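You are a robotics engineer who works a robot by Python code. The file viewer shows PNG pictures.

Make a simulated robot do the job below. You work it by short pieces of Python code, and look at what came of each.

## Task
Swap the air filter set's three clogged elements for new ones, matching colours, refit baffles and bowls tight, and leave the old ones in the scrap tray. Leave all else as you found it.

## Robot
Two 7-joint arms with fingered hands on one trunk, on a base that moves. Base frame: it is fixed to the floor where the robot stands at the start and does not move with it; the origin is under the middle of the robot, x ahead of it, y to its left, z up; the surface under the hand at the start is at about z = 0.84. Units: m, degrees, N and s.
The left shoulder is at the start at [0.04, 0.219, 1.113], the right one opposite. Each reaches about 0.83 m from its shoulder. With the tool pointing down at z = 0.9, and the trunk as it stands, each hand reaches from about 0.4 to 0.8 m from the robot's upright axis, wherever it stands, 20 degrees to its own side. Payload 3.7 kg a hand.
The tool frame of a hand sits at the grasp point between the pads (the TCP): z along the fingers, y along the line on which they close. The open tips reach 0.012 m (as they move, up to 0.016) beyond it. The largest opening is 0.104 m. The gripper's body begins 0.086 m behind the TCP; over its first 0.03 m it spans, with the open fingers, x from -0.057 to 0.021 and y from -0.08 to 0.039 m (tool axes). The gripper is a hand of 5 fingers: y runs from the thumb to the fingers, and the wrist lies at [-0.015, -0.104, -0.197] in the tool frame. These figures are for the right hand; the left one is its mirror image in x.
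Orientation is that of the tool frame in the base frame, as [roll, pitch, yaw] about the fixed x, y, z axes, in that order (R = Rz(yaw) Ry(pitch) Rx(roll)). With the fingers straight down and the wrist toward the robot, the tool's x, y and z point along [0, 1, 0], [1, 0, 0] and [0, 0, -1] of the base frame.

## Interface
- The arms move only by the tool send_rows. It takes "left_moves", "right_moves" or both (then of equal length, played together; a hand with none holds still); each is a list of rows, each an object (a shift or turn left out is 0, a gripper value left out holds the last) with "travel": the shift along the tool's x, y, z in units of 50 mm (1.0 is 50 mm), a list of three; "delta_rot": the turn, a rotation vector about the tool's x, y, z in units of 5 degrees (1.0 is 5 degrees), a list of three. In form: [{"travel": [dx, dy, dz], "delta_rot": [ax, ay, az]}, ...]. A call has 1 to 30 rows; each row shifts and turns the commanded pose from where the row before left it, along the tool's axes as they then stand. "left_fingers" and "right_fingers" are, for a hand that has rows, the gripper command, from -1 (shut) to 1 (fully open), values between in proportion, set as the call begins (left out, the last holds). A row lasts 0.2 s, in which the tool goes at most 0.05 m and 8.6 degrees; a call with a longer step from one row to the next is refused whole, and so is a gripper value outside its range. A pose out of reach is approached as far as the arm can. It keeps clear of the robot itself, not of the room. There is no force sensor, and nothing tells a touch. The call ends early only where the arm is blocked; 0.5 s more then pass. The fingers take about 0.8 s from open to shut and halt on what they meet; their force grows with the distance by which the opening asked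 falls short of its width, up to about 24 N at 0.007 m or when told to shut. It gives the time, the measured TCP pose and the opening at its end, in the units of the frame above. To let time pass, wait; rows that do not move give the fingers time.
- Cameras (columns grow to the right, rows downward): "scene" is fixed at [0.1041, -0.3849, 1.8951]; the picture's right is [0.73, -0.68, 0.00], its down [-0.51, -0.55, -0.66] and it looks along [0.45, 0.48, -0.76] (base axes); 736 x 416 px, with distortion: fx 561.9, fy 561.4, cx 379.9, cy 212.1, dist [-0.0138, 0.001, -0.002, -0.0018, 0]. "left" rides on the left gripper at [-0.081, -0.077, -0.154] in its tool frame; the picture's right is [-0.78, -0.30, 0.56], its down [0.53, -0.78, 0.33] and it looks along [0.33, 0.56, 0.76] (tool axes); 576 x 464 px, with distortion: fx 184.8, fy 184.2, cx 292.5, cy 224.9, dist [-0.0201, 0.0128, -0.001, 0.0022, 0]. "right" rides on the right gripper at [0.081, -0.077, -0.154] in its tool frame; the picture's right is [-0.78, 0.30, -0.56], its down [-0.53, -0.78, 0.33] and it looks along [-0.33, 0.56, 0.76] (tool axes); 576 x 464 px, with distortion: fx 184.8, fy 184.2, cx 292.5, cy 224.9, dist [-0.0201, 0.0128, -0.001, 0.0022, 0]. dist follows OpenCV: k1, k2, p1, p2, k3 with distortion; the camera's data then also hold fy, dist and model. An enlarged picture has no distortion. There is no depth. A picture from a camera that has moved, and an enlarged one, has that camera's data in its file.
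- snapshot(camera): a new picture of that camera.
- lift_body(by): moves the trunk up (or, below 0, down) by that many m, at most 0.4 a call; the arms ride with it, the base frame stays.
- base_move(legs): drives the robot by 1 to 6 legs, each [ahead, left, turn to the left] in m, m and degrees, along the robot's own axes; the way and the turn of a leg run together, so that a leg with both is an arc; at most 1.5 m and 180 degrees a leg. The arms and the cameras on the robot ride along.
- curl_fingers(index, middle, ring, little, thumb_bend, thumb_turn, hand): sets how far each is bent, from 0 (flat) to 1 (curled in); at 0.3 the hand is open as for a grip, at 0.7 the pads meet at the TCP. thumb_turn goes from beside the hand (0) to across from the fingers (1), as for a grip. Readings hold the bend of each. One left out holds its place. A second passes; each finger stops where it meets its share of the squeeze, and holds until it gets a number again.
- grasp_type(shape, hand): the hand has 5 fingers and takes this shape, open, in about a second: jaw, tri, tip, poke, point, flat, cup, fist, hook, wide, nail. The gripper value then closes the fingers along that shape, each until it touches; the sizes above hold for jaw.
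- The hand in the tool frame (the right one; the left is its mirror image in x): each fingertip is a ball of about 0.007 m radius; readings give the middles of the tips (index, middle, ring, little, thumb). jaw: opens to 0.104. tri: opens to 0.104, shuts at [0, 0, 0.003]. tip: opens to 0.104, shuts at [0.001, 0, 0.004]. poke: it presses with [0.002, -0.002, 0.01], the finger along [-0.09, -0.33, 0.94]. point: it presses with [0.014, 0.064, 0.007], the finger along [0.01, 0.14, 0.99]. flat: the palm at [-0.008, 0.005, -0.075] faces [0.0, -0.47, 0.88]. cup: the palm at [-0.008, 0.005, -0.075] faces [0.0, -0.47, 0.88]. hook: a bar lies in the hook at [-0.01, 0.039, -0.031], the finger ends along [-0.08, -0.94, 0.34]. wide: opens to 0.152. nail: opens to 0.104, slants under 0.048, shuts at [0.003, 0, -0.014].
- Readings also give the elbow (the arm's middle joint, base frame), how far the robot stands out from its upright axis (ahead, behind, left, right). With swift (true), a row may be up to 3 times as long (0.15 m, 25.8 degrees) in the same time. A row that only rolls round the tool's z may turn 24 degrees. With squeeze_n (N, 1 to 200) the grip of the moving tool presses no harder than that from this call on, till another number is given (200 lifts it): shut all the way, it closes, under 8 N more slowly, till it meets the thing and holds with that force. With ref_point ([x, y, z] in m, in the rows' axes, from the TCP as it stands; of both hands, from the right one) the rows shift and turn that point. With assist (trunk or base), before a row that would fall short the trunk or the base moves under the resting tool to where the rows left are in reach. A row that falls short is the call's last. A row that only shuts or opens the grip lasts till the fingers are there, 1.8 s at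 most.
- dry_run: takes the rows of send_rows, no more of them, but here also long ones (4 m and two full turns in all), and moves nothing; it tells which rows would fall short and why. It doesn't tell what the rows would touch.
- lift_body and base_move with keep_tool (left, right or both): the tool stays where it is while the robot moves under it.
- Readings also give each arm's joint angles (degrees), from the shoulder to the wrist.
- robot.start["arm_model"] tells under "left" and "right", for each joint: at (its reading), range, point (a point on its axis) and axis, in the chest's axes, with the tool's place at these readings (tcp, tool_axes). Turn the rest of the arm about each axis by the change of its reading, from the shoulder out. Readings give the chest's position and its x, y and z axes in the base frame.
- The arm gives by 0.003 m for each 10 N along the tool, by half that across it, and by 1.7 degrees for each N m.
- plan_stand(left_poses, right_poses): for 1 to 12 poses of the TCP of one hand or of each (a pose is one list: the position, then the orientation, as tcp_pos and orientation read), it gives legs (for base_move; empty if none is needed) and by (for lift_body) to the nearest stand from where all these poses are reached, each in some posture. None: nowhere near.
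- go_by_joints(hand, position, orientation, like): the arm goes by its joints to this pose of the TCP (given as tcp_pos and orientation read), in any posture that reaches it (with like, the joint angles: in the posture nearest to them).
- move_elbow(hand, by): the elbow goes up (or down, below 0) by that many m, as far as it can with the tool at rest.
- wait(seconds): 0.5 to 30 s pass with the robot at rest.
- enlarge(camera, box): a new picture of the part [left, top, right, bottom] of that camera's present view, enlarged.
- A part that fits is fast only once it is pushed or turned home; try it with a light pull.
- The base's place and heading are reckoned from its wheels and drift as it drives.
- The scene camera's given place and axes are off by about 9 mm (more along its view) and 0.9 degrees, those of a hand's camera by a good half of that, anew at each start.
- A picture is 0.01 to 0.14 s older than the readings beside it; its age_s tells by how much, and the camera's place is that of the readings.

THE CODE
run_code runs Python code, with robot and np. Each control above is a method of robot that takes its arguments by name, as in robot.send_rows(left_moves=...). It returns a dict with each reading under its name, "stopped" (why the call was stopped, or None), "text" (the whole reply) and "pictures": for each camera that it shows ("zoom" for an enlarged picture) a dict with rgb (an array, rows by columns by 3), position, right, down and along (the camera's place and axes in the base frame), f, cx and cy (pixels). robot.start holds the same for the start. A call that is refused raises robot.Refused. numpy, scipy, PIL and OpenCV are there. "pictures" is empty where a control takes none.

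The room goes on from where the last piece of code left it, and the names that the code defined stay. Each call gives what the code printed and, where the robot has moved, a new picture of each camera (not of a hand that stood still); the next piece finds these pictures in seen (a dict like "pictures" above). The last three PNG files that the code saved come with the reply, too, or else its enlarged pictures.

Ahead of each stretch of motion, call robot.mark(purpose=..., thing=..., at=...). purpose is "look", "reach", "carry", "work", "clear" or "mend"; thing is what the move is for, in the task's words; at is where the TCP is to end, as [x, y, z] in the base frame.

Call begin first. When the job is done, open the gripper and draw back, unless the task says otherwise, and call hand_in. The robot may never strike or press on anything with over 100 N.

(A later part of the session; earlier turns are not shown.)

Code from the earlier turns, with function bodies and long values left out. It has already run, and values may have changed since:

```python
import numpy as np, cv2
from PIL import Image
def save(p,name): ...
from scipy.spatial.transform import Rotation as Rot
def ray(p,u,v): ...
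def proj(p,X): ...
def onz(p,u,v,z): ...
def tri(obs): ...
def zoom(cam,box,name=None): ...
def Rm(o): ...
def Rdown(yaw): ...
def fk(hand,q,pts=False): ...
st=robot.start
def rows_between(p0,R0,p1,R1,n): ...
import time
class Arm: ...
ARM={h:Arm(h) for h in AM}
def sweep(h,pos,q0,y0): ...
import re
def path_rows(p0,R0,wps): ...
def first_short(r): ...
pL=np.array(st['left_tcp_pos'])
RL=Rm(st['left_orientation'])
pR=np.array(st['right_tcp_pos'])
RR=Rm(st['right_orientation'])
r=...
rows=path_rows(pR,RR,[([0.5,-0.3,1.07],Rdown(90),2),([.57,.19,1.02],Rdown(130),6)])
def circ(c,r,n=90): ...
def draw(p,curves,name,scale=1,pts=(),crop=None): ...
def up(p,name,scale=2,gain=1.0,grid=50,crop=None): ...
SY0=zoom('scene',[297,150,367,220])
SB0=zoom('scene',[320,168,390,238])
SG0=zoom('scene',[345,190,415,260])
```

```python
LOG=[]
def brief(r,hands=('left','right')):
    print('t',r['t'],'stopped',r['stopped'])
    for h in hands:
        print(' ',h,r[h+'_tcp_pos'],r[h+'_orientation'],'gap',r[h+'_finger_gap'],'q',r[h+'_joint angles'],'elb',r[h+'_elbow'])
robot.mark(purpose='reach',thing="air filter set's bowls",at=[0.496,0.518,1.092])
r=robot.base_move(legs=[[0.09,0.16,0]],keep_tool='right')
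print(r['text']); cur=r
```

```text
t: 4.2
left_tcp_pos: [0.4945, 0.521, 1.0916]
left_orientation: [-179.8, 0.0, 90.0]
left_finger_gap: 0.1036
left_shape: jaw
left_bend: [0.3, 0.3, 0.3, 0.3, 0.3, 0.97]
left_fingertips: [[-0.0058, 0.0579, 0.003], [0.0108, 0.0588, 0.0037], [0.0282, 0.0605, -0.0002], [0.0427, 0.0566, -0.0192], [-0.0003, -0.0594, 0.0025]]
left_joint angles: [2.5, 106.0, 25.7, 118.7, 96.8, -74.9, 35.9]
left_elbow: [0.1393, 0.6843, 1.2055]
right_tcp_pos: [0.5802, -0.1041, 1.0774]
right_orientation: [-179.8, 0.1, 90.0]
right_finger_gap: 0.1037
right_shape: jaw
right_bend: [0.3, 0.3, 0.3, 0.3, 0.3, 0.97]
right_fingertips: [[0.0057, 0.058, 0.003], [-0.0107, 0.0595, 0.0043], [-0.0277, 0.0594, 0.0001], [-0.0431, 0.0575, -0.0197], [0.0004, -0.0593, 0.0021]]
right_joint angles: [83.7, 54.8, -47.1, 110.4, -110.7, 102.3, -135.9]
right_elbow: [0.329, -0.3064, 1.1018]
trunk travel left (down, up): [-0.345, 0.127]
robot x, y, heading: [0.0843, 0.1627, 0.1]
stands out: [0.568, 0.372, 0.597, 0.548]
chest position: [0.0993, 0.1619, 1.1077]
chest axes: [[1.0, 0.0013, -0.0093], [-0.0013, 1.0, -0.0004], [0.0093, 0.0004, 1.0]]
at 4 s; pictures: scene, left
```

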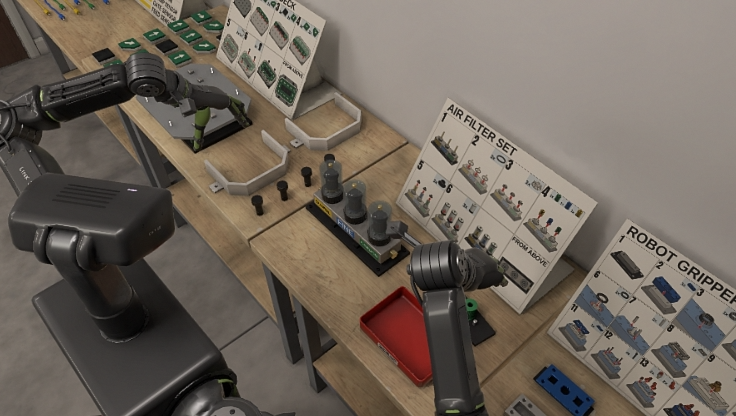

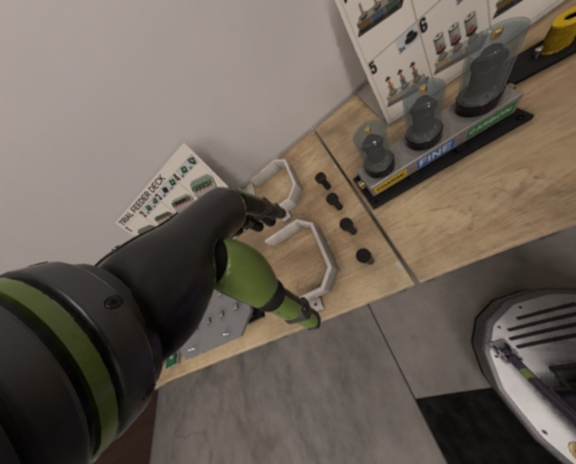

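```python
def chest(r): return np.array(r['chest position'])+np.array([0.010,0,-0.005])
def posture(h,pos,yaw,q0,r=None):
    q,ok=ARM[h].ik(np.array(pos)-chest(r or cur),Rdown(yaw),q0,200); return q,ok
q0=np.array(cur['left_joint angles'])
for seed in [[60,10,-30,90,30,-100,20],[60,25,-40,90,50,-95,30],[70,40,-50,90,70,-90,40]]:
    q,ok=posture('left',[0.645,0.20,1.085],70,seed)
    t,R,P,A=ARM['left'].fk(q); print(ok,q.round(0),'elbow',P[3]+chest(cur))
    for s in np.linspace(0,1,7):
        t,R,P,A=ARM['left'].fk(q0+(q-q0)*s); print('   ',(t+chest(cur)).round(3),R[:,2].round(2))
Lall1=zoom('left',[340,0,540,210]); L1=seen['left']; R1=robot.snapshot(camera='right')['pictures']['right']
```

```text
True [  78.    7.  -34.   87.   42. -111.   27.] elbow [0.4521 0.4082 1.0564]
    [0.495 0.518 1.094] [ 0.02  0.   -1.  ]
    [0.512 0.571 1.068] [ 0.07 -0.14 -0.99]
    [0.544 0.573 1.026] [ 0.07 -0.27 -0.96]
    [0.59  0.522 0.995] [ 0.01 -0.35 -0.94]
    [0.635 0.429 0.996] [-0.06 -0.33 -0.94]
    [0.657 0.315 1.03 ] [-0.08 -0.21 -0.97]
    [0.645 0.2   1.085] [ 0. -0. -1.]
True [  82.   12.  -42.   87.   50. -106.   32.] elbow [0.4512 0.4334 1.0767]
    [0.495 0.518 1.094] [ 0.02  0.   -1.  ]
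    [0.511 0.566 1.068] [ 0.06 -0.16 -0.99]
    [0.543 0.564 1.028] [ 0.05 -0.3  -0.95]
    [0.589 0.51  1.001] [-0.   -0.38 -0.93]
    [0.631 0.418 1.003] [-0.07 -0.36 -0.93]
    [0.653 0.308 1.035] [-0.09 -0.23 -0.97]
    [0.645 0.2   1.085] [ 0. -0. -1.]
True [ 90.  19. -56.  87.  62. -97.  39.] elbow [0.4441 0.4676 1.1178]
    [0.495 0.518 1.094] [ 0.02  0.   -1.  ]
    [0.511 0.559 1.068] [ 0.05 -0.19 -0.98]
    [0.543 0.549 1.032] [ 0.04 -0.35 -0.94]
    [0.588 0.49  1.01 ] [-0.02 -0.43 -0.9 ]
    [0.628 0.398 1.016] [-0.09 -0.4  -0.91]
    [0.647 0.295 1.044] [-0.1  -0.25 -0.96]
    [0.645 0.2   1.085] [ 0. -0. -1.]
at 4 s; pictures: 184_zoom.png
```

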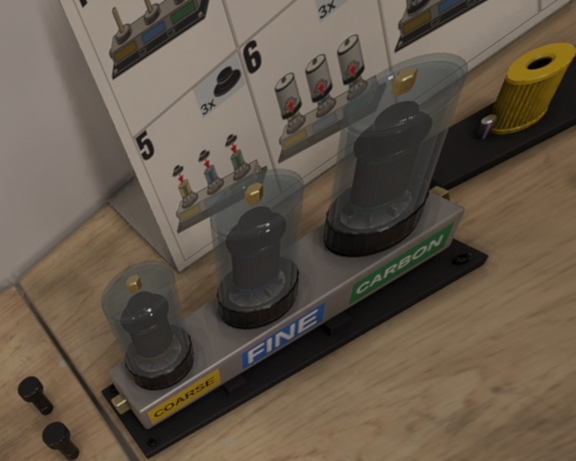

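```python
for tgt,yw in [([0.59,0.22,1.12],70),([0.60,0.21,1.13],60)]:
  for seed in [[80,40,-55,90,70,-90,40]]:
    q,ok=posture('left',tgt,yw,seed)
    t,R,P,A=ARM['left'].fk(q); print(ok,q.round(0),'elbow',P[3]+chest(cur))
    for s in np.linspace(0,1,9):
        t,R,P,A=ARM['left'].fk(q0+(q-q0)*s); print('   ',(t+chest(cur)).round(3),R[:,2].round(2))
pL=np.array(cur['left_tcp_pos']);RL=Rm(cur['left_orientation'])
for wp in [[([0.648,0.19,1.05],Rdown(70),6)],[([0.55,0.5,1.05],Rdown(110),2),([0.648,0.19,1.05],Rdown(70),6)]]:
    print(robot.dry_run(left_moves=path_rows(pL,RL,wp)+[{'delta_rot':[0,0,2]}]*10)['text'][:300])
```

```text
True [  96.   25.  -56.   98.   71. -102.   45.] elbow [0.4308 0.4983 1.1454]
    [0.495 0.518 1.094] [ 0.02  0.   -1.  ]
    [0.499 0.546 1.079] [ 0.04 -0.14 -0.99]
    [0.512 0.547 1.058] [ 0.04 -0.27 -0.96]
    [0.534 0.522 1.042] [ 0.01 -0.37 -0.93]
    [0.561 0.475 1.037] [-0.03 -0.42 -0.91]
    [0.583 0.414 1.045] [-0.08 -0.41 -0.91]
    [0.596 0.346 1.065] [-0.11 -0.33 -0.94]
    [0.598 0.279 1.092] [-0.09 -0.19 -0.98]
    [0.59 0.22 1.12] [ 0.  0. -1.]
True [ 96.  23. -54.  92.  74. -98.  34.] elbow [0.4335 0.491  1.1468]
    [0.495 0.518 1.094] [ 0.02  0.   -1.  ]
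    [0.501 0.547 1.081] [ 0.05 -0.14 -0.99]
    [0.516 0.55  1.062] [ 0.05 -0.28 -0.96]
    [0.541 0.526 1.046] [ 0.03 -0.38 -0.92]
    [0.569 0.479 1.042] [-0.02 -0.43 -0.9 ]
    [0.594 0.415 1.052] [-0.07 -0.42 -0.9 ]
    [0.608 0.344 1.073] [-0.1  -0.34 -0.93]
    [0.609 0.273 1.101] [-0.08 -0.2  -0.98]
    [0.6  0.21 1.13] [ 0. -0. -1.]
left hand would fall short: row 6, 7, 8, 9, 10, 11, 12, 13, 14, 15, 16 (row 6: joint 1, 2 at its end (1 is at the shoulder); short by 0.059 m and 4.0 degrees; another posture of the arm reaches the last pose; with assist the robot looks for a place from which the rows are in reach)
left fingertips a
left hand would fall short: row 7, 8, 9, 10, 11, 12, 13, 14, 15, 16, 17, 18 (row 7: joint 1, 2 at its end (1 is at the shoulder); short by 0.008 m and 1.0 degrees; another posture of the arm reaches the last pose; with assist the robot looks for a place from which the rows are in reach)
left fingert
at 4 s; pictures: scene
```

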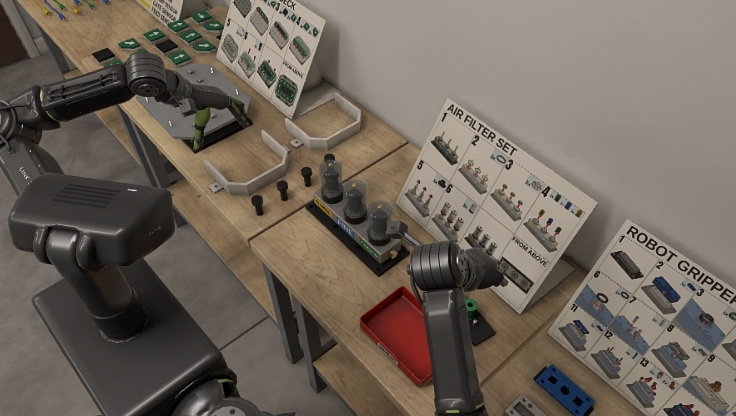

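```python
robot.mark(purpose='reach',thing="carbon station's bowl",at=[0.61,0.21,1.13])
r=robot.grasp_type(shape='tri',hand='left')
print(r['left_bend'],r['left_fingertips'],r['left_finger_gap'])
q,ok=posture('left',[0.61,0.21,1.13],75,[80,40,-55,90,70,-90,40]); print(q,ok)
r=robot.go_by_joints(hand='left',position=[0.61,0.21,1.13],orientation=[180,0,75],like=[float(x) for x in q])
cur=r; print(r['text'])
```

```text
[0.31, 0.3, 0.92, 0.92, 0.3, 0.97] [[-0.0091, 0.0587, 0.0033], [0.0085, 0.0583, 0.0044], [0.0247, -0.0082, -0.0501], [0.0372, -0.0087, -0.0555], [-0.0003, -0.0594, 0.0025]] 0.102
[  97.8293   21.0662  -57.6129   91.4782   67.942  -102.4412   47.4124] True
t: 9.6
left_tcp_pos: [0.6101, 0.2094, 1.1298]
left_orientation: [-179.8, -0.1, 75.0]
left_finger_gap: 0.102
left_shape: tri
left_bend: [0.31, 0.3, 0.95, 0.96, 0.3, 0.97]
left_fingertips: [[-0.0091, 0.0587, 0.0033], [0.0085, 0.0583, 0.0044], [0.0253, -0.0063, -0.055], [0.0361, -0.0082, -0.0612], [-0.0001, -0.0596, 0.0021]]
left_joint angles: [98.6, 21.1, -58.2, 91.9, 68.0, -101.9, 47.9]
left_elbow: [0.425, 0.4816, 1.1631]
right_tcp_pos: [0.5799, -0.1056, 1.0756]
right_orientation: [-179.9, 0.1, 90.0]
right_finger_gap: 0.1037
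right_shape: jaw
right_bend: [0.3, 0.3, 0.3, 0.3, 0.3, 0.97]
right_fingertips: [[0.0057, 0.058, 0.003], [-0.0107, 0.0595, 0.0043], [-0.0277, 0.0594, 0.0001], [-0.0431, 0.0575, -0.0197], [0.0004, -0.0593, 0.0021]]
right_joint angles: [83.4, 54.8, -46.6, 110.6, -110.9, 102.6, -135.9]
right_elbow: [0.3252, -0.3095, 1.0999]
trunk travel left (down, up): [-0.345, 0.127]
robot x, y, heading: [0.0842, 0.1625, 0.1]
stands out: [0.6, 0.371, 0.392, 0.549]
chest position: [0.0994, 0.1619, 1.1086]
chest axes: [[1.0, 0.0013, -0.0097], [-0.0013, 1.0, 0.0007], [0.0097, -0.0006, 1.0]]
at 10 s; pictures: scene, left
```

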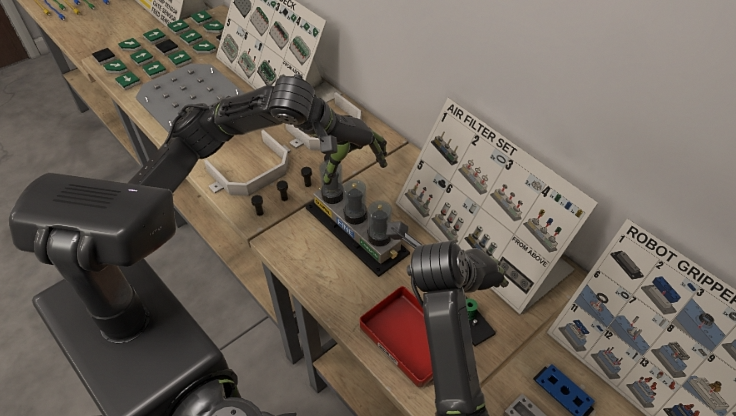

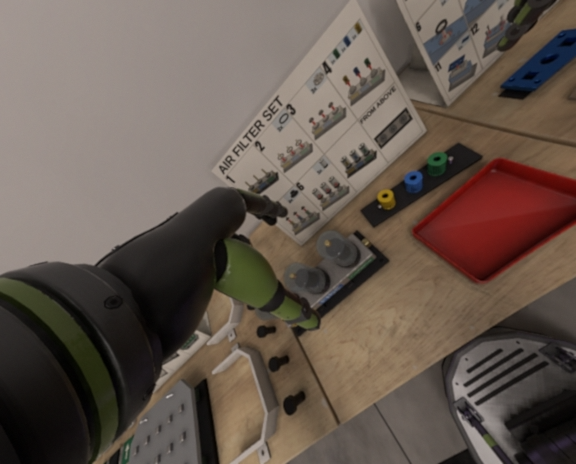

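```python
import os,glob
VIEWS=[]
def clean():
    for f in glob.glob('*_zoom.png'):
        try: os.remove(f)
        except: pass
def mosaic(cam,n=3,box=None,tag=''):
    W,H=(736,416) if cam=='scene' else (576,464)
    x0,y0,x1,y1=box or (0,0,W,H); T=[]
    for j in range(n):
        for i in range(n):
            T.append(zoom(cam,[x0+(x1-x0)*i/n,y0+(y1-y0)*j/n,x0+(x1-x0)*(i+1)/n,y0+(y1-y0)*(j+1)/n]))
    V={'cam':cam,'tiles':T,'tag':tag}; VIEWS.append(V); return V
def zoom_at(cam,X,half,name=None,base=None):
    p=base or robot.snapshot(camera=cam)['pictures'][cam]
    W,H=(736,416) if cam=='scene' else (576,464)
    u,v=proj(p,X); hw=half*W/H
    x0=int(np.clip(u-hw,0,W-2*hw));y0=int(np.clip(v-half,0,H-2*half))
    return zoom(cam,[x0,y0,x0+int(2*hw),y0+int(2*half)],name)
mosaic('left',3,tag='L2');mosaic('right',3,tag='R2');mosaic('scene',3,box=(220,80,620,400),tag='S')
L2z=zoom_at('left',[0.648,0.21,0.98],42,'z1.png')
def pose(h,r=None):
    r=r or cur; return np.array(r[h+'_tcp_pos']),Rm(r[h+'_orientation'])
p,R=pose('left')
rows=path_rows(p,R,[([0.648,0.189,1.05],Rdown(-30),13)])+[{'delta_rot':[0,0,-3]}]*12
print(robot.dry_run(left_moves=rows)['text'][:300])
```

```text
every row is in reach
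left fingertips at the last pose, as now bent (base frame): [[0.685, 0.235, 1.048], [0.67, 0.245, 1.047], [0.623, 0.196, 1.106], [0.613, 0.201, 1.112], [0.618, 0.137, 1.049]]
at 10 s; pictures: scene, z1.png
```

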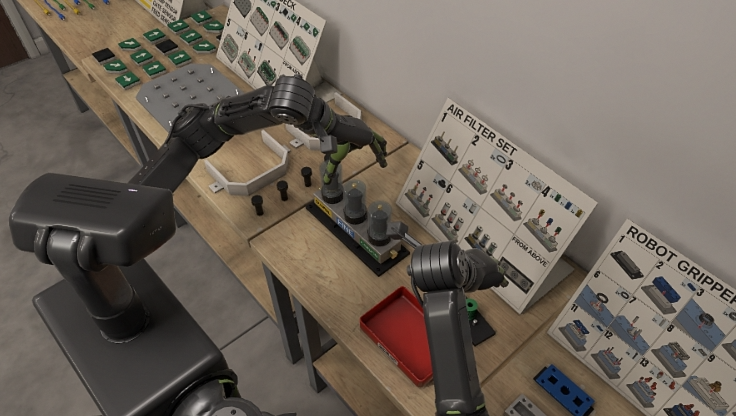

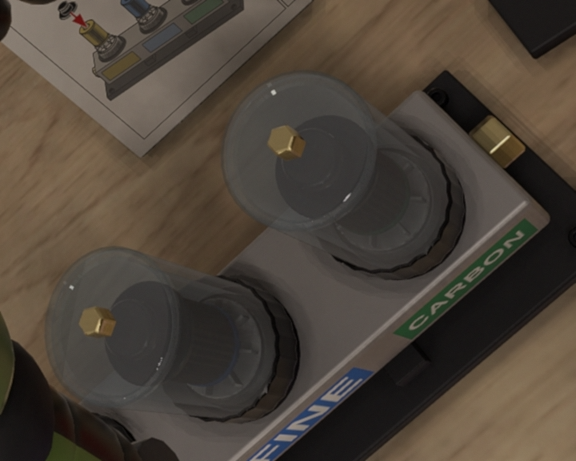

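```python
from scipy.spatial.transform import Slerp
CMD={}
def sample_path(p0,R0,wps,v=0.035,w=8.0,n=None,ease=True):
    # wps: (pos,R[,speed]); returns poses, one per row
    P=[np.array(p0,float)];Rs=[R0];T=[0.]
    for wp in wps:
        p1=np.array(wp[0],float);R1=wp[1];vv=wp[2] if len(wp)>2 else v
        d=max(np.linalg.norm(p1-P[-1])/vv,np.degrees(Rot.from_matrix(Rs[-1].T@R1).magnitude())/w,1e-3)
        P.append(p1);Rs.append(R1);T.append(T[-1]+d)
    N=max(1,int(np.ceil(T[-1]+(0.9 if ease and T[-1]>1.5 else 0))))
    if n: N=max(N,n)
    wt=np.ones(N)
    if ease and N>2: wt[0]=0.6;wt[-1]=0.5
    s=np.cumsum(wt)/wt.sum()*T[-1]; s[-1]=T[-1]
    sl=Slerp(T,Rot.from_matrix(Rs));P=np.array(P)
    return [(np.array([np.interp(x,T,P[:,k]) for k in range(3)]),sl(min(x,T[-1])).as_matrix()) for x in s]
def to_rows(p,R,poses):
    rows=[]
    for p1,R1 in poses:
        rows.append({'travel':[float(x) for x in R.T@(p1-p)/0.05],'delta_rot':[float(x) for x in np.degrees(Rot.from_matrix(R.T@R1).as_rotvec())/5]});p,R=p1,R1
    return rows
def move(left=None,right=None,lf=None,rf=None,frm='meas',check=True,show=True,v=0.035,**kw):
    global cur
    W={h:w for h,w in (('left',left),('right',right)) if w is not None}
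    S={h:(pose(h) if (frm=='meas' or h not in CMD) else CMD[h]) for h in W}
    n=max(len(sample_path(*S[h],W[h],v=v)) for h in W)
    PS={h:sample_path(*S[h],W[h],v=v,n=n) for h in W}
    args={h+'_moves':to_rows(*S[h],PS[h]) for h in W}
    if check:
        d=robot.dry_run(**args)
        if 'fall short' in d['text']: print('DRY:',d['text'][:500]); raise RuntimeError('short')
    if lf is not None: args['left_fingers']=lf
    if rf is not None: args['right_fingers']=rf
    cur=robot.send_rows(**args,**kw)
    for h in W: CMD[h]=PS[h][-1]
    if show or cur['stopped']: brief(cur,list(W))
    if cur['stopped']: raise RuntimeError(cur['text'])
    return cur
def gv(gap,mx=0.102): return float(np.clip(2*gap/mx-1,-1,1))
robot.mark(purpose='reach',thing="carbon station's bowl",at=[0.648,0.189,1.05])
move(left=[([0.648,0.189,1.05],Rdown(-30))],right=[([0.60,-0.10,1.05],Rdown(122))],lf=gv(0.068))
print(cur['left_fingertips'],cur['left_bend'])
```

```text
t 13.7 stopped None
  left [0.6492, 0.1882, 1.0499] [180.0, 0.1, -30.1] gap 0.0692 q [95.8, 0.2, -52.0, 28.1, 97.6, -111.2, -81.5] elb [0.4435, 0.3665, 1.1512]
  right [0.6005, -0.1, 1.0513] [180.0, -0.1, 121.8] gap 0.1035 q [91.9, 61.2, -64.8, 100.9, -89.8, 79.3, -171.2] elb [0.2991, -0.3249, 1.1191]
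[[-0.0078, 0.0418, 0.0037], [0.009, 0.0417, 0.0036], [0.0252, -0.0073, -0.0555], [0.0366, -0.0086, -0.0625], [0.0003, -0.0417, 0.0024]] [0.43, 0.43, 0.95, 0.96, 0.44, 0.99]
at 14 s; pictures: scene, right, left
```

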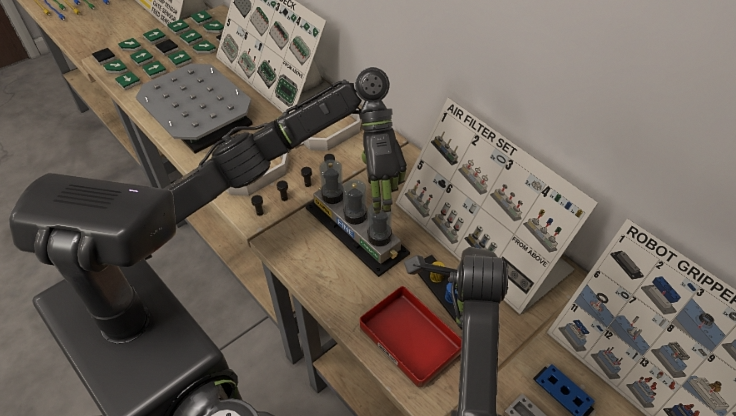

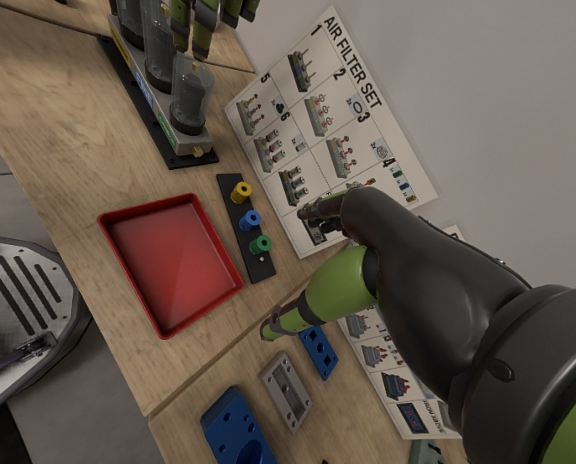

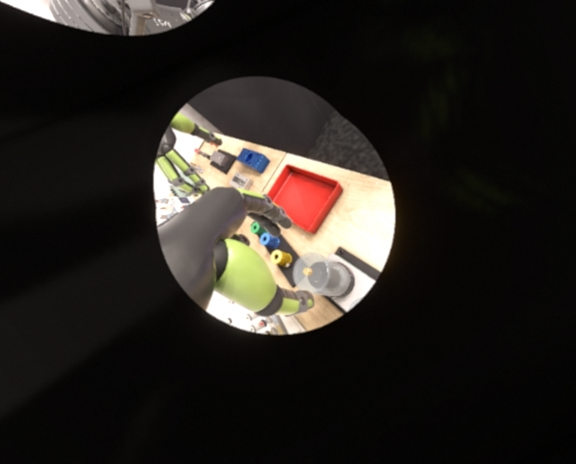

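```python
mosaic('left',2,box=(150,110,400,335),tag='L3');mosaic('right',3,tag='R3')
L3z=zoom_at('left',[0.648,0.19,0.98],42,'z1.png')
R3z=zoom('right',[90,0,250,170],'z2.png')
S3z=zoom('scene',[330,170,430,270],'z3.png')
```

```text
at 14 s; pictures: z1.png, z2.png, z3.png
```

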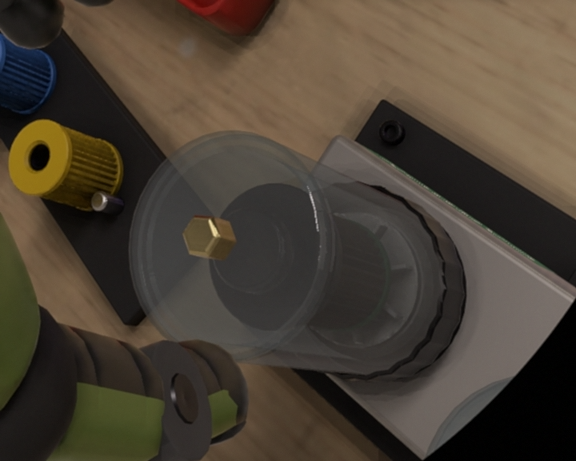

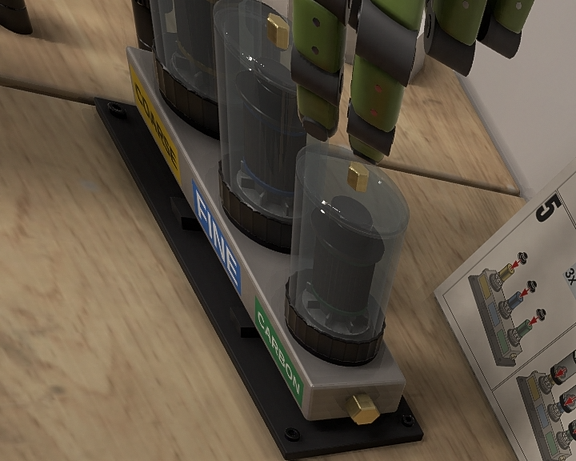

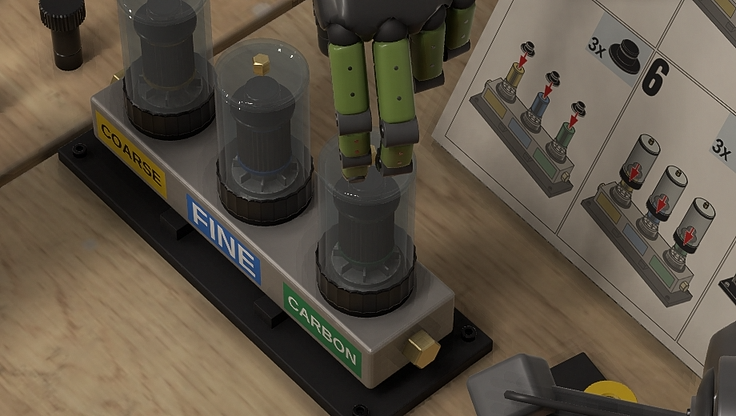

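```python
from scipy.optimize import least_squares
CAL={c:np.zeros(6) for c in ['left','right','scene']}
def camR(p):
    U,_,V=np.linalg.svd(np.c_[p['right'],p['down'],p['along']]); return U@V
def fix(p,cam,cal=None,extra=None):
    c=CAL[cam] if cal is None else cal
    if extra is not None: c=c+extra
    R=camR(p);R2=R@Rot.from_rotvec(c[:3]).as_matrix();q=dict(p)
    q['position']=np.array(p['position'])+R@c[3:];q['right'],q['down'],q['along']=R2.T
    return q
def rect(V,O,e1,e2,nx,ny,res):
    gx,gy=np.meshgrid(np.arange(nx),np.arange(ny));X=O+gx[...,None]*res*e1+gy[...,None]*res*e2
    out=np.zeros((ny,nx),np.float32);m=np.zeros((ny,nx),bool)
    for t in V['tiles']:
        q=fix(t,V['cam']);uv=proj(q,X).astype(np.float32);H,W=t['rgb'].shape[:2]
        dep=(X-q['position'])@q['along']
        ok=(uv[...,0]>=0)&(uv[...,0]<=W-1)&(uv[...,1]>=0)&(uv[...,1]<=H-1)&(dep>0.02)
        g=cv2.cvtColor(t['rgb'],cv2.COLOR_RGB2GRAY).astype(np.float32)
        g=cv2.GaussianBlur(g,(0,0),0.7)
        im=cv2.remap(g,uv[...,0],uv[...,1],cv2.INTER_LINEAR);out[ok]=im[ok];m|=ok
    if (~m).any(): out=np.where(m,out,cv2.blur(out*m,(7,7))/np.maximum(cv2.blur(m.astype(np.float32),(7,7)),1e-3))
    return out,m
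ex=np.array([1.,0,0]);ey=np.array([0,1.,0]);ez=np.array([0,0,1.])
TL=np.array([0.904,0.2594,1.116]);TR=np.array([0.8765,-0.1479,1.118]);BL=np.array([0.777,0.274,0.855])
e1=(TR-TL)/np.linalg.norm(TR-TL);e2=BL-TL;e2-=e1*(e2@e1);e2/=np.linalg.norm(e2)
PL={'table':[np.array([0.38,0.6,0.85]),-ey,ex,1200,750,0.0008],'poster':[TL-0.02*e1-0.02*e2,e1,e2,640,480,0.0007]}
VIEWS.append({'cam':'left','tiles':[L1,Lall1],'tag':'L1'})
ims={k:[rect(V,*PL[k]) for V in VIEWS] for k in PL}
print([V['tag'] for V in VIEWS])
Image.fromarray(np.vstack([np.hstack([cv2.resize(ims['table'][i+3*j][0],(500,312)) for i in range(3)]) for j in range(2)]).astype(np.uint8)).save('z1.png')
Image.fromarray(np.vstack([np.hstack([cv2.resize(ims['poster'][i+3*j][0],(480,360)) for i in range(3)]) for j in range(2)]).astype(np.uint8)).save('z2.png')
```

```text
['L2', 'R2', 'S', 'L3', 'R3', 'L1']
at 14 s; pictures: z1.png, z2.png
```

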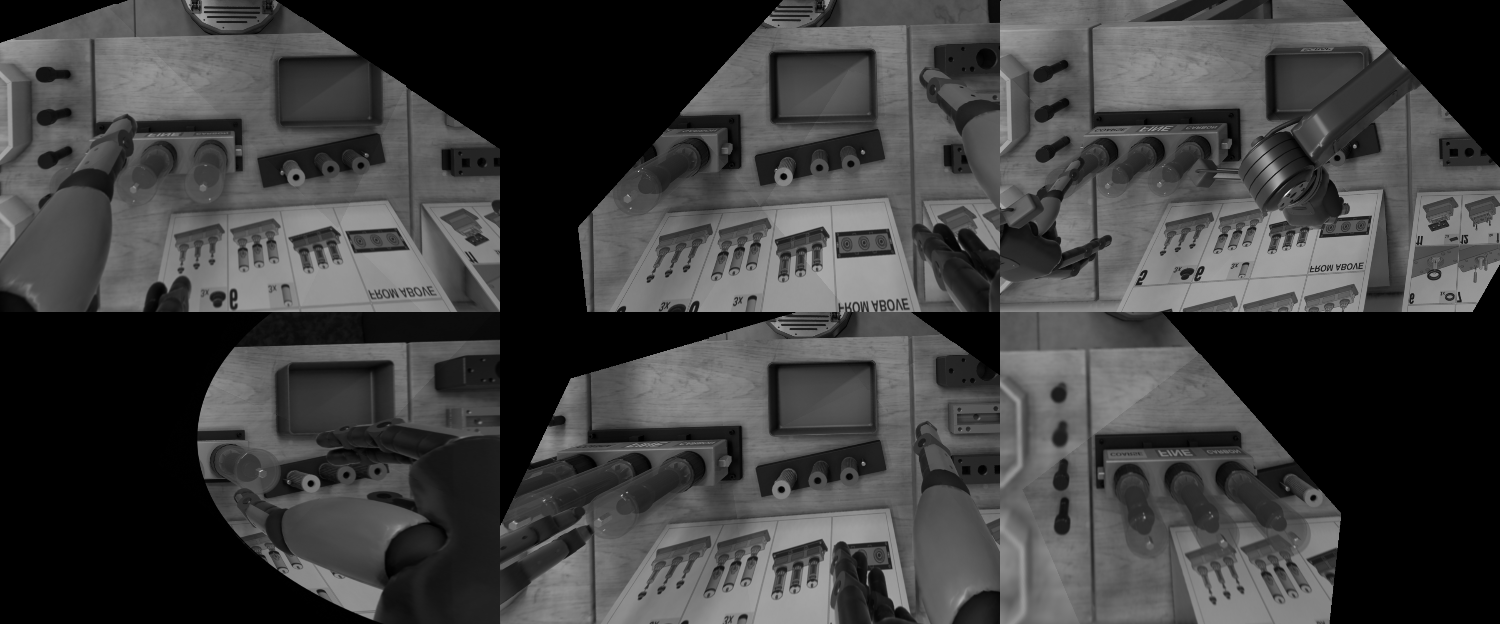

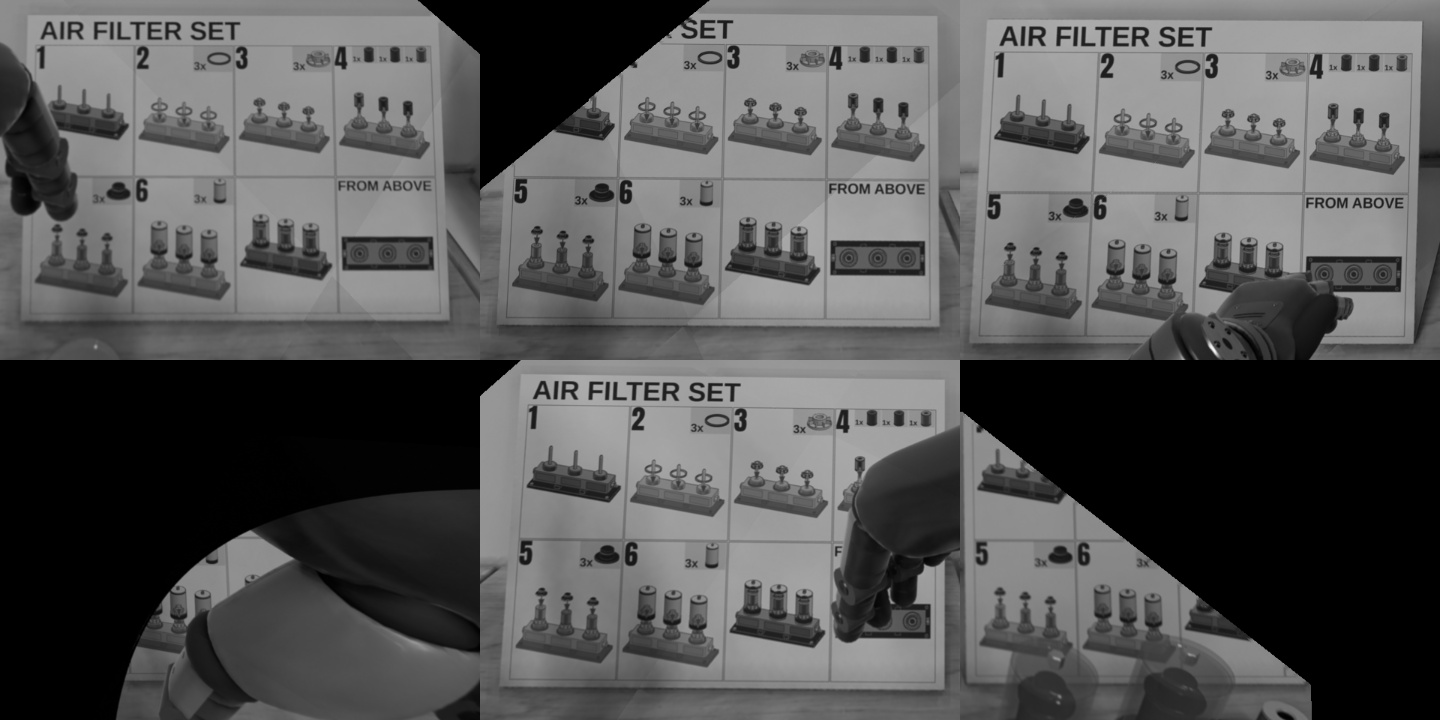

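```python
def band(im,m):
    a=cv2.GaussianBlur(im,(0,0),1.2);b=cv2.GaussianBlur(im,(0,0),7)
    return ((a-b)/(b+8)).astype(np.float32)
def match(A,B,hw=22,sr=30,step=24,thr=0.62,valid=None):
    (a,ma),(b,mb)=A,B;out=[]
    for y in range(hw+sr,a.shape[0]-hw-sr,step):
        for x in range(hw+sr,a.shape[1]-hw-sr,step):
            if valid is not None and not valid(x,y): continue
            if not ma[y-hw:y+hw+1,x-hw:x+hw+1].all() or not mb[y-hw:y+hw+1,x-hw:x+hw+1].all(): continue
            t=a[y-hw:y+hw+1,x-hw:x+hw+1]
            if t.std()<0.003: continue
            c=cv2.matchTemplate(b[y-hw-sr:y+hw+sr+1,x-hw-sr:x+hw+sr+1],t,cv2.TM_CCOEFF_NORMED)
            j,i=np.unravel_index(c.argmax(),c.shape);s=c[j,i]
            if s<thr or min(i,j)<1 or max(i,j)>2*sr-1: continue
            c2=c.copy();c2[max(0,j-5):j+6,max(0,i-5):i+6]=-1
            if c2.max()>s-0.08: continue
            H=np.array([[c[j,i+1]+c[j,i-1]-2*s,(c[j+1,i+1]+c[j-1,i-1]-c[j+1,i-1]-c[j-1,i+1])/4],[0,c[j+1,i]+c[j-1,i]-2*s]]);H[1,0]=H[0,1]
            d=-np.linalg.solve(H,[(c[j,i+1]-c[j,i-1])/2,(c[j+1,i]-c[j-1,i])/2])
            if np.abs(d).max()>1.5: continue
            out.append((x,y,x+i-sr+d[0],y+j-sr+d[1]))
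    return np.array(out)
def tvalid(px,py):
    X=PL['table'][0]+px*0.0008*PL['table'][1]+py*0.0008*PL['table'][2];x,y=X[:2]
    if x<0.44 or y>0.39 or y<-0.15: return False
    if x>0.745+0.08*y and y<0.31: return False
    if 0.465<x<0.635 and -0.14<y<0.095: return False
    if 0.58<x<0.72 and y>0.12: return False
    if 0.62<x and y<0.125: return False
    return True
def camdirs(V,X):
    q=fix(V['tiles'][0],V['cam']);d=(X-q['position'])@camR(q);return d/np.linalg.norm(d,axis=1)[:,None]
def get_matches(sr):
    M=[]
    for k in PL:
        O,a1,a2,nx,ny,res=PL[k]
        I=[rect(V,*PL[k]) for V in VIEWS];I=[(band(*i),i[1]) for i in I]
        for i in range(len(VIEWS)):
            for j in range(i+1,len(VIEWS)):
                m=match(I[i],I[j],sr=sr,step=14 if k=='table' else 36,hw=16 if k=='table' else 22,valid=tvalid if k=='table' else (lambda x,y:50<x<590 and 40<y<410))
                if len(m)<3: continue
                Xa=O+m[:,:1]*res*a1+m[:,1:2]*res*a2;Xb=O+m[:,2:3]*res*a1+m[:,3:4]*res*a2
                M.append((k,i,j,camdirs(VIEWS[i],Xa),camdirs(VIEWS[j],Xb)))
    return M
CAMS=['left','right','scene']
MAN=[]  # manual tracks: list of [(view index, tile, u, v)]
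def ba(M,fs=0.6):
    nv=len(VIEWS);Rn=[camR(V['tiles'][0]) for V in VIEWS];Pn=[np.array(V['tiles'][0]['position']) for V in VIEWS]
    O,a1,a2=PL['poster'][:3];n0=np.cross(a1,a2)
    def unpack(x):
        cal={c:x[6*i:6*i+6] for i,c in enumerate(CAMS)};ev=x[22:].reshape(nv,6)
        Rs=[];Ps=[]
        for i,V in enumerate(VIEWS):
            c=cal[V['cam']];Rs.append(Rn[i]@Rot.from_rotvec(c[:3]+ev[i,:3]).as_matrix());Ps.append(Pn[i]+Rn[i]@(c[3:]+ev[i,3:]))
        n=n0+x[19]*a1+x[20]*a2;n=n/np.linalg.norm(n)
        return cal,ev,Rs,Ps,{'table':(np.array([0,0,x[18]]),ez),'poster':(O+x[21]*n0,n)}
    def res(x,split=False):
        cal,ev,Rs,Ps,pl=unpack(x);out=[]
        for k,i,j,da,db in M:
            o,n=pl[k];Da=da@Rs[i].T;Db=db@Rs[j].T
            Xa=Ps[i]+Da*(((o-Ps[i])@n)/(Da@n))[:,None];Xb=Ps[j]+Db*(((o-Ps[j])@n)/(Db@n))[:,None]
            d=(Xa-Xb)*1000;d=np.c_[d@PL[k][1],d@PL[k][2]]
            if not split:
                r2=(d**2).sum(1,keepdims=True)/fs**2+1e-9
                d=d*np.sqrt(np.log1p(r2)/r2)/0.5*min(1,np.sqrt(25/len(d)))
            out.append(d)
        if split: return out
        out=[o.ravel() for o in out]
        for tr in MAN:
            obs=[]
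            for vi,t,u,v in tr:
                q=dict(t);q['position']=Ps[vi];q['right'],q['down'],q['along']=Rs[vi].T;obs.append((q,u,v))
            X,_=tri(obs)
            for q,u,v in obs:
                o,d=ray(q,u,v);out.append(np.cross(X-o,d)*1000/0.3)
        for c in CAMS: out.append(cal[c]/(np.r_[[0.006]*3,[0.0035]*3]*(1 if c!='scene' else 2.2)))
        for i,V in enumerate(VIEWS): out.append(ev[i]/(np.r_[[0.0012]*3,[0.0004]*3]*(V.get('loose',1) if V['cam']!='scene' else 0.01)))
        return np.concatenate(out)
    x0=np.r_[np.concatenate([CAL[c] for c in CAMS]),PL['table'][0][2],0,0,0,np.zeros(6*nv)]
    s=least_squares(res,x0,x_scale=1e-3,max_nfev=40)
    cal,ev,Rs,Ps,pl=unpack(s.x)
    sd=np.sqrt(np.diag(np.linalg.inv(s.jac.T@s.jac)))
    for i,c in enumerate(CAMS): CAL[c]=cal[c].copy();print(c,np.degrees(cal[c][:3]).round(2),(cal[c][3:]*1000).round(1),'sd',(sd[6*i+3:6*i+6]*1000).round(1))
    for i,V in enumerate(VIEWS): V['ev']=ev[i]
    PL['table'][0][2]=s.x[18];o,n=pl['poster'];b1=a1-n*(a1@n);b1/=np.linalg.norm(b1);PL['poster'][:3]=[o,b1,np.cross(n,b1)]
    print('table z',s.x[18].round(4),sd[18].round(4))
    return ' '.join(f"{k[0]}:{VIEWS[i]['tag']}-{VIEWS[j]['tag']}:{len(d)}/{np.median(np.linalg.norm(d,axis=1)):.2f}" for (k,i,j,_,_),d in zip(M,res(s.x,True))),ev
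t0=time.time()
M=get_matches(32);print(ba(M,3.0)[0])
M=get_matches(12);o,ev=ba(M,0.6);print(o);print((ev*1000).round(1));print(time.time()-t0)
```

```text
left [0.11 0.19 0.39] [ 1.6 -0.1 -3.5] sd [1.4 0.9 1.8]
right [-0.63  0.07  0.02] [ 0.1 -4.6  8.4] sd [1.4 1.  1.8]
scene [-0.07  0.63  0.17] [  1.8  -7.9 -12.1] sd [1.5 1.7 2.5]
table z 0.8458 0.0025
t:L2-R2:126/0.31 t:L2-S:288/0.17 t:L2-L3:62/0.22 t:L2-R3:283/0.22 t:L2-L1:231/0.36 t:R2-S:114/0.28 t:R2-L3:41/0.26 t:R2-R3:187/0.27 t:R2-L1:44/0.27 t:S-L3:50/0.25 t:S-R3:264/0.17 t:S-L1:209/0.31 t:L3-R3:53/0.32 t:L3-L1:12/0.17 t:R3-L1:173/0.35 p:L2-R2:80/0.28 p:L2-S:72/0.52 p:L2-R3:83/0.40 p:L2-L1:18/0.20 p:R2-S:64/0.25 p:R2-L3:3/0.77 p:R2-R3:73/0.13 p:R2-L1:20/0.36 p:S-L3:5/0.88 p:S-R3:70/0.21 p:S-L1:15/0.42 p:R3-L1:14/0.57
left [0.12 0.21 0.36] [ 1.4  0.6 -3.4] sd [1.4 0.9 1.8]
right [-0.62  0.13 -0.02] [ 0.5 -3.6  8.8] sd [1.4 1.  1.8]
scene [-0.12  0.69  0.12] [  0.9  -8.  -16.8] sd [1.5 1.7 2.5]
table z 0.8433 0.0025
t:L2-R2:132/0.24 t:L2-S:295/0.14 t:L2-L3:68/0.20 t:L2-R3:295/0.18 t:L2-L1:250/0.37 t:R2-S:93/0.11 t:R2-L3:40/0.22 t:R2-R3:153/0.19 t:R2-L1:59/0.18 t:S-L3:52/0.20 t:S-R3:243/0.09 t:S-L1:235/0.30 t:L3-R3:59/0.29 t:L3-L1:17/0.24 t:R3-L1:186/0.30 p:L2-R2:103/0.09 p:L2-S:96/0.07 p:L2-L3:3/0.25 p:L2-R3:103/0.10 p:L2-L1:27/0.05 p:R2-S:82/0.05 p:R2-L3:3/0.27 p:R2-R3:92/0.04 p:R2-L1:29/0.09 p:S-L3:3/0.26 p:S-R3:85/0.08 p:S-L1:24/0.09 p:L3-R3:3/0.08 p:R3-L1:32/0.09
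[[ 0.8 -0.6  0.6 -0.3  0.1 -0.1]
 [-0.8 -0.5  0.1  0.  -0.  -0. ]
 [-0.   0.   0.   0.  -0.  -0. ]
 [ 0.2  0.2  0.1 -0.  -0.1 -0. ]
 [ 0.3  0.6 -0.2 -0.  -0.   0.1]
 [-1.   0.6 -0.4  0.3  0.   0.1]]
29.0671226978302
at 14 s; pictures: none, as the robot has not moved
```

```python
VT={V['tag']:V for V in VIEWS}
def fx(p,tag): return fix(p,VT[tag]['cam'],extra=VT[tag].get('ev'))
G,e=tri([(fx(L2z,'L2'),283,141),(fx(L3z,'L3'),201,237),(fx(R3z,'R3'),357,168),(fx(SG0,'S'),367.3,94.8)]);print(G,np.array(e)*1000)
B,e=tri([(fx(L2z,'L2'),94,321),(fx(R3z,'R3'),276,19),(fx(SB0,'S'),363.8,96.8),(fx(Lall1,'L1'),253,188)]);print(B,np.array(e)*1000)
Y,e=tri([(fx(SY0,'S'),357.8,82.3),(fx(Lall1,'L1'),134,281)]);print(Y,np.array(e)*1000)
def tips(h,r=None):
    r=r or cur;p,R=pose(h,r);return p+np.array(r[h+'_fingertips'])@R.T
def ball(p,c,r=0.007,n=40):
    d=c-p['position'];d/=np.linalg.norm(d);a=np.cross(d,ez);a/=np.linalg.norm(a);b=np.cross(d,a);t=np.linspace(0,2*np.pi,n)[:,None]
    return c+r*(a*np.cos(t)+b*np.sin(t))
def bowl_curves(c):
    return [circ([c[0],c[1],c[2]-0.009],0.0245),circ([c[0],c[1],c[2]-0.101],0.027),circ([c[0],c[1],c[2]-0.115],0.027)]
for nm,p,tag in [('z1.png',L3z,'L3'),('z2.png',R3z,'R3'),('z3.png',S3z,'S')]:
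    q=fx(p,tag);draw(q,bowl_curves(G)+[ball(q,t) for t in tips('left')[[0,1,4]]],nm,2,pts=[G,B,Y])
```

```text
[0.6567 0.1875 1.0069] [0.8622 0.6231 0.5831 0.4844]
[0.659  0.2726 1.0077] [1.1514 0.6523 0.5069 0.8043]
[0.6618 0.3583 1.0071] [0.8714 0.8714]
at 14 s; pictures: z1.png, z2.png, z3.png
```

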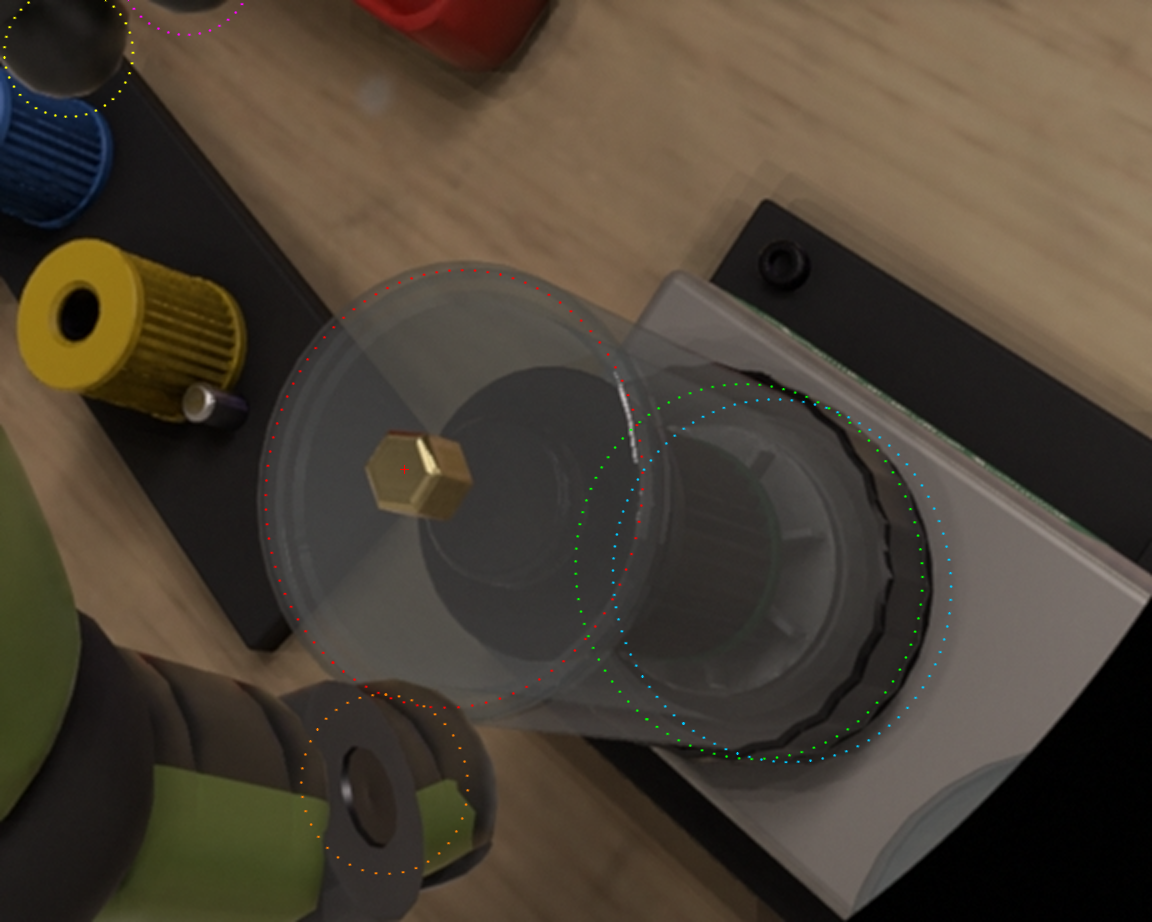

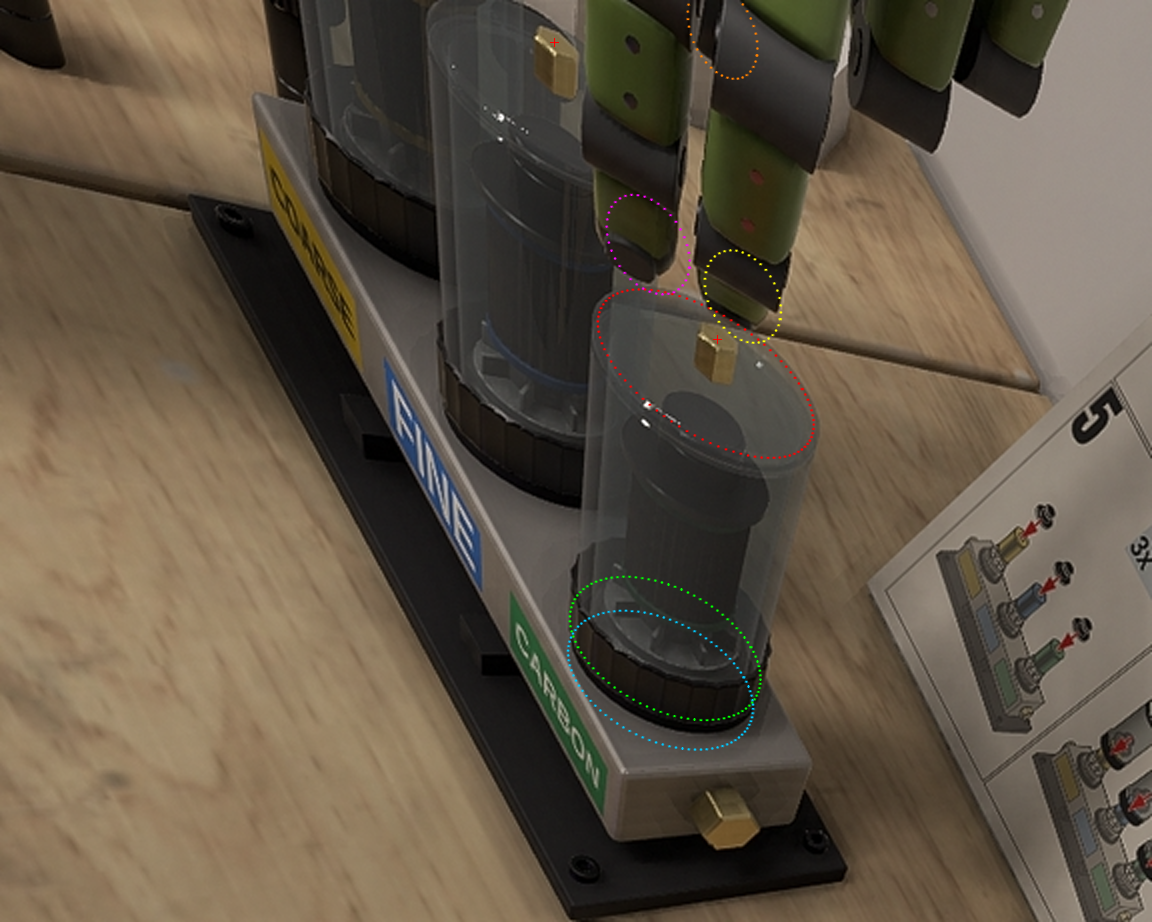

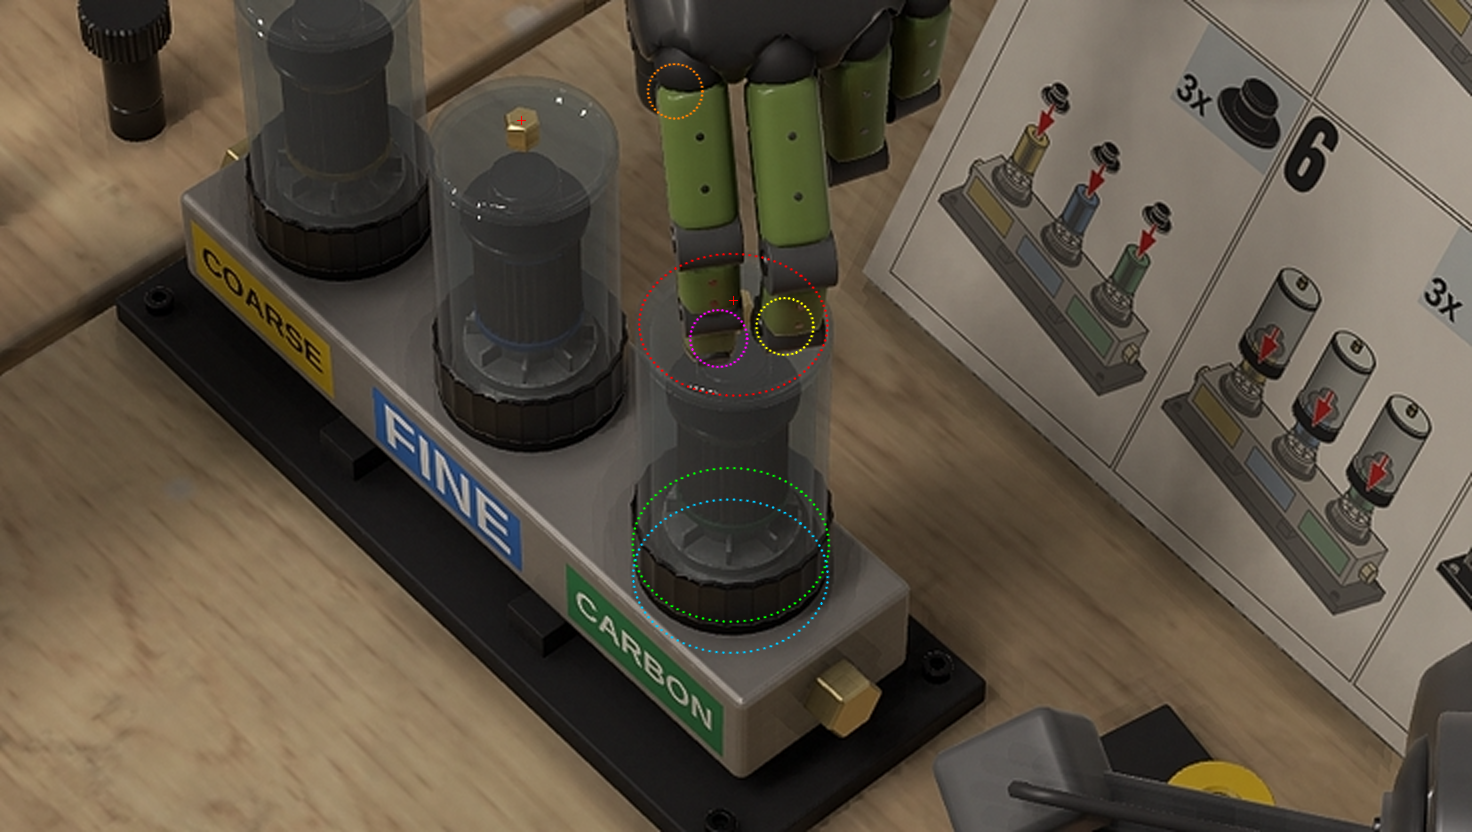

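```python
ST={'G':np.array([0.6567,0.1875]),'B':np.array([0.6591,0.2726]),'Y':np.array([0.6616,0.3577])}
def P3(xy,z): return np.array([xy[0],xy[1],z])
def grip(h,val,n=1,**kw):
    global cur
    cur=robot.send_rows(**{h+'_moves':[{}]*n,h+'_fingers':val},**kw); return cur
def state(h='left'):
    t=np.array(cur[h+'_fingertips']);print(cur['t'],h,cur[h+'_tcp_pos'],cur[h+'_orientation'],'gap',cur[h+'_finger_gap'],'tips',(t[[0,1,4]]*1000).round(1).tolist(),'q',cur[h+'_joint angles'])
robot.mark(purpose='reach',thing="carbon station's bowl",at=[0.6567,0.1875,0.988])
move(left=[(P3(ST['G'],1.025),Rdown(-18),0.025),(P3(ST['G'],0.988),Rdown(-12),0.018)])
state()
q=fix(zoom_at('left',P3(ST['G'],0.99),45),'left');draw(q,bowl_curves(G)[:1]+[ball(q,t) for t in tips('left')[[0,1,4]]],'z1.png',1,pts=[G])
```

```text
t 15.1 stopped None
  left [0.6552, 0.1891, 0.9875] [-180.0, -0.4, -12.2] gap 0.0692 q [84.8, 11.3, -55.5, 52.5, 97.6, -94.9, -60.0] elb [0.4422, 0.4295, 1.0878]
15.1 left [0.6552, 0.1891, 0.9875] [-180.0, -0.4, -12.2] gap 0.0692 tips [[-7.8, 41.8, 3.7], [9.0, 41.7, 3.6], [0.3, -41.7, 2.4]] q [84.8, 11.3, -55.5, 52.5, 97.6, -94.9, -60.0]
at 15 s; pictures: scene, left, z1.png
```

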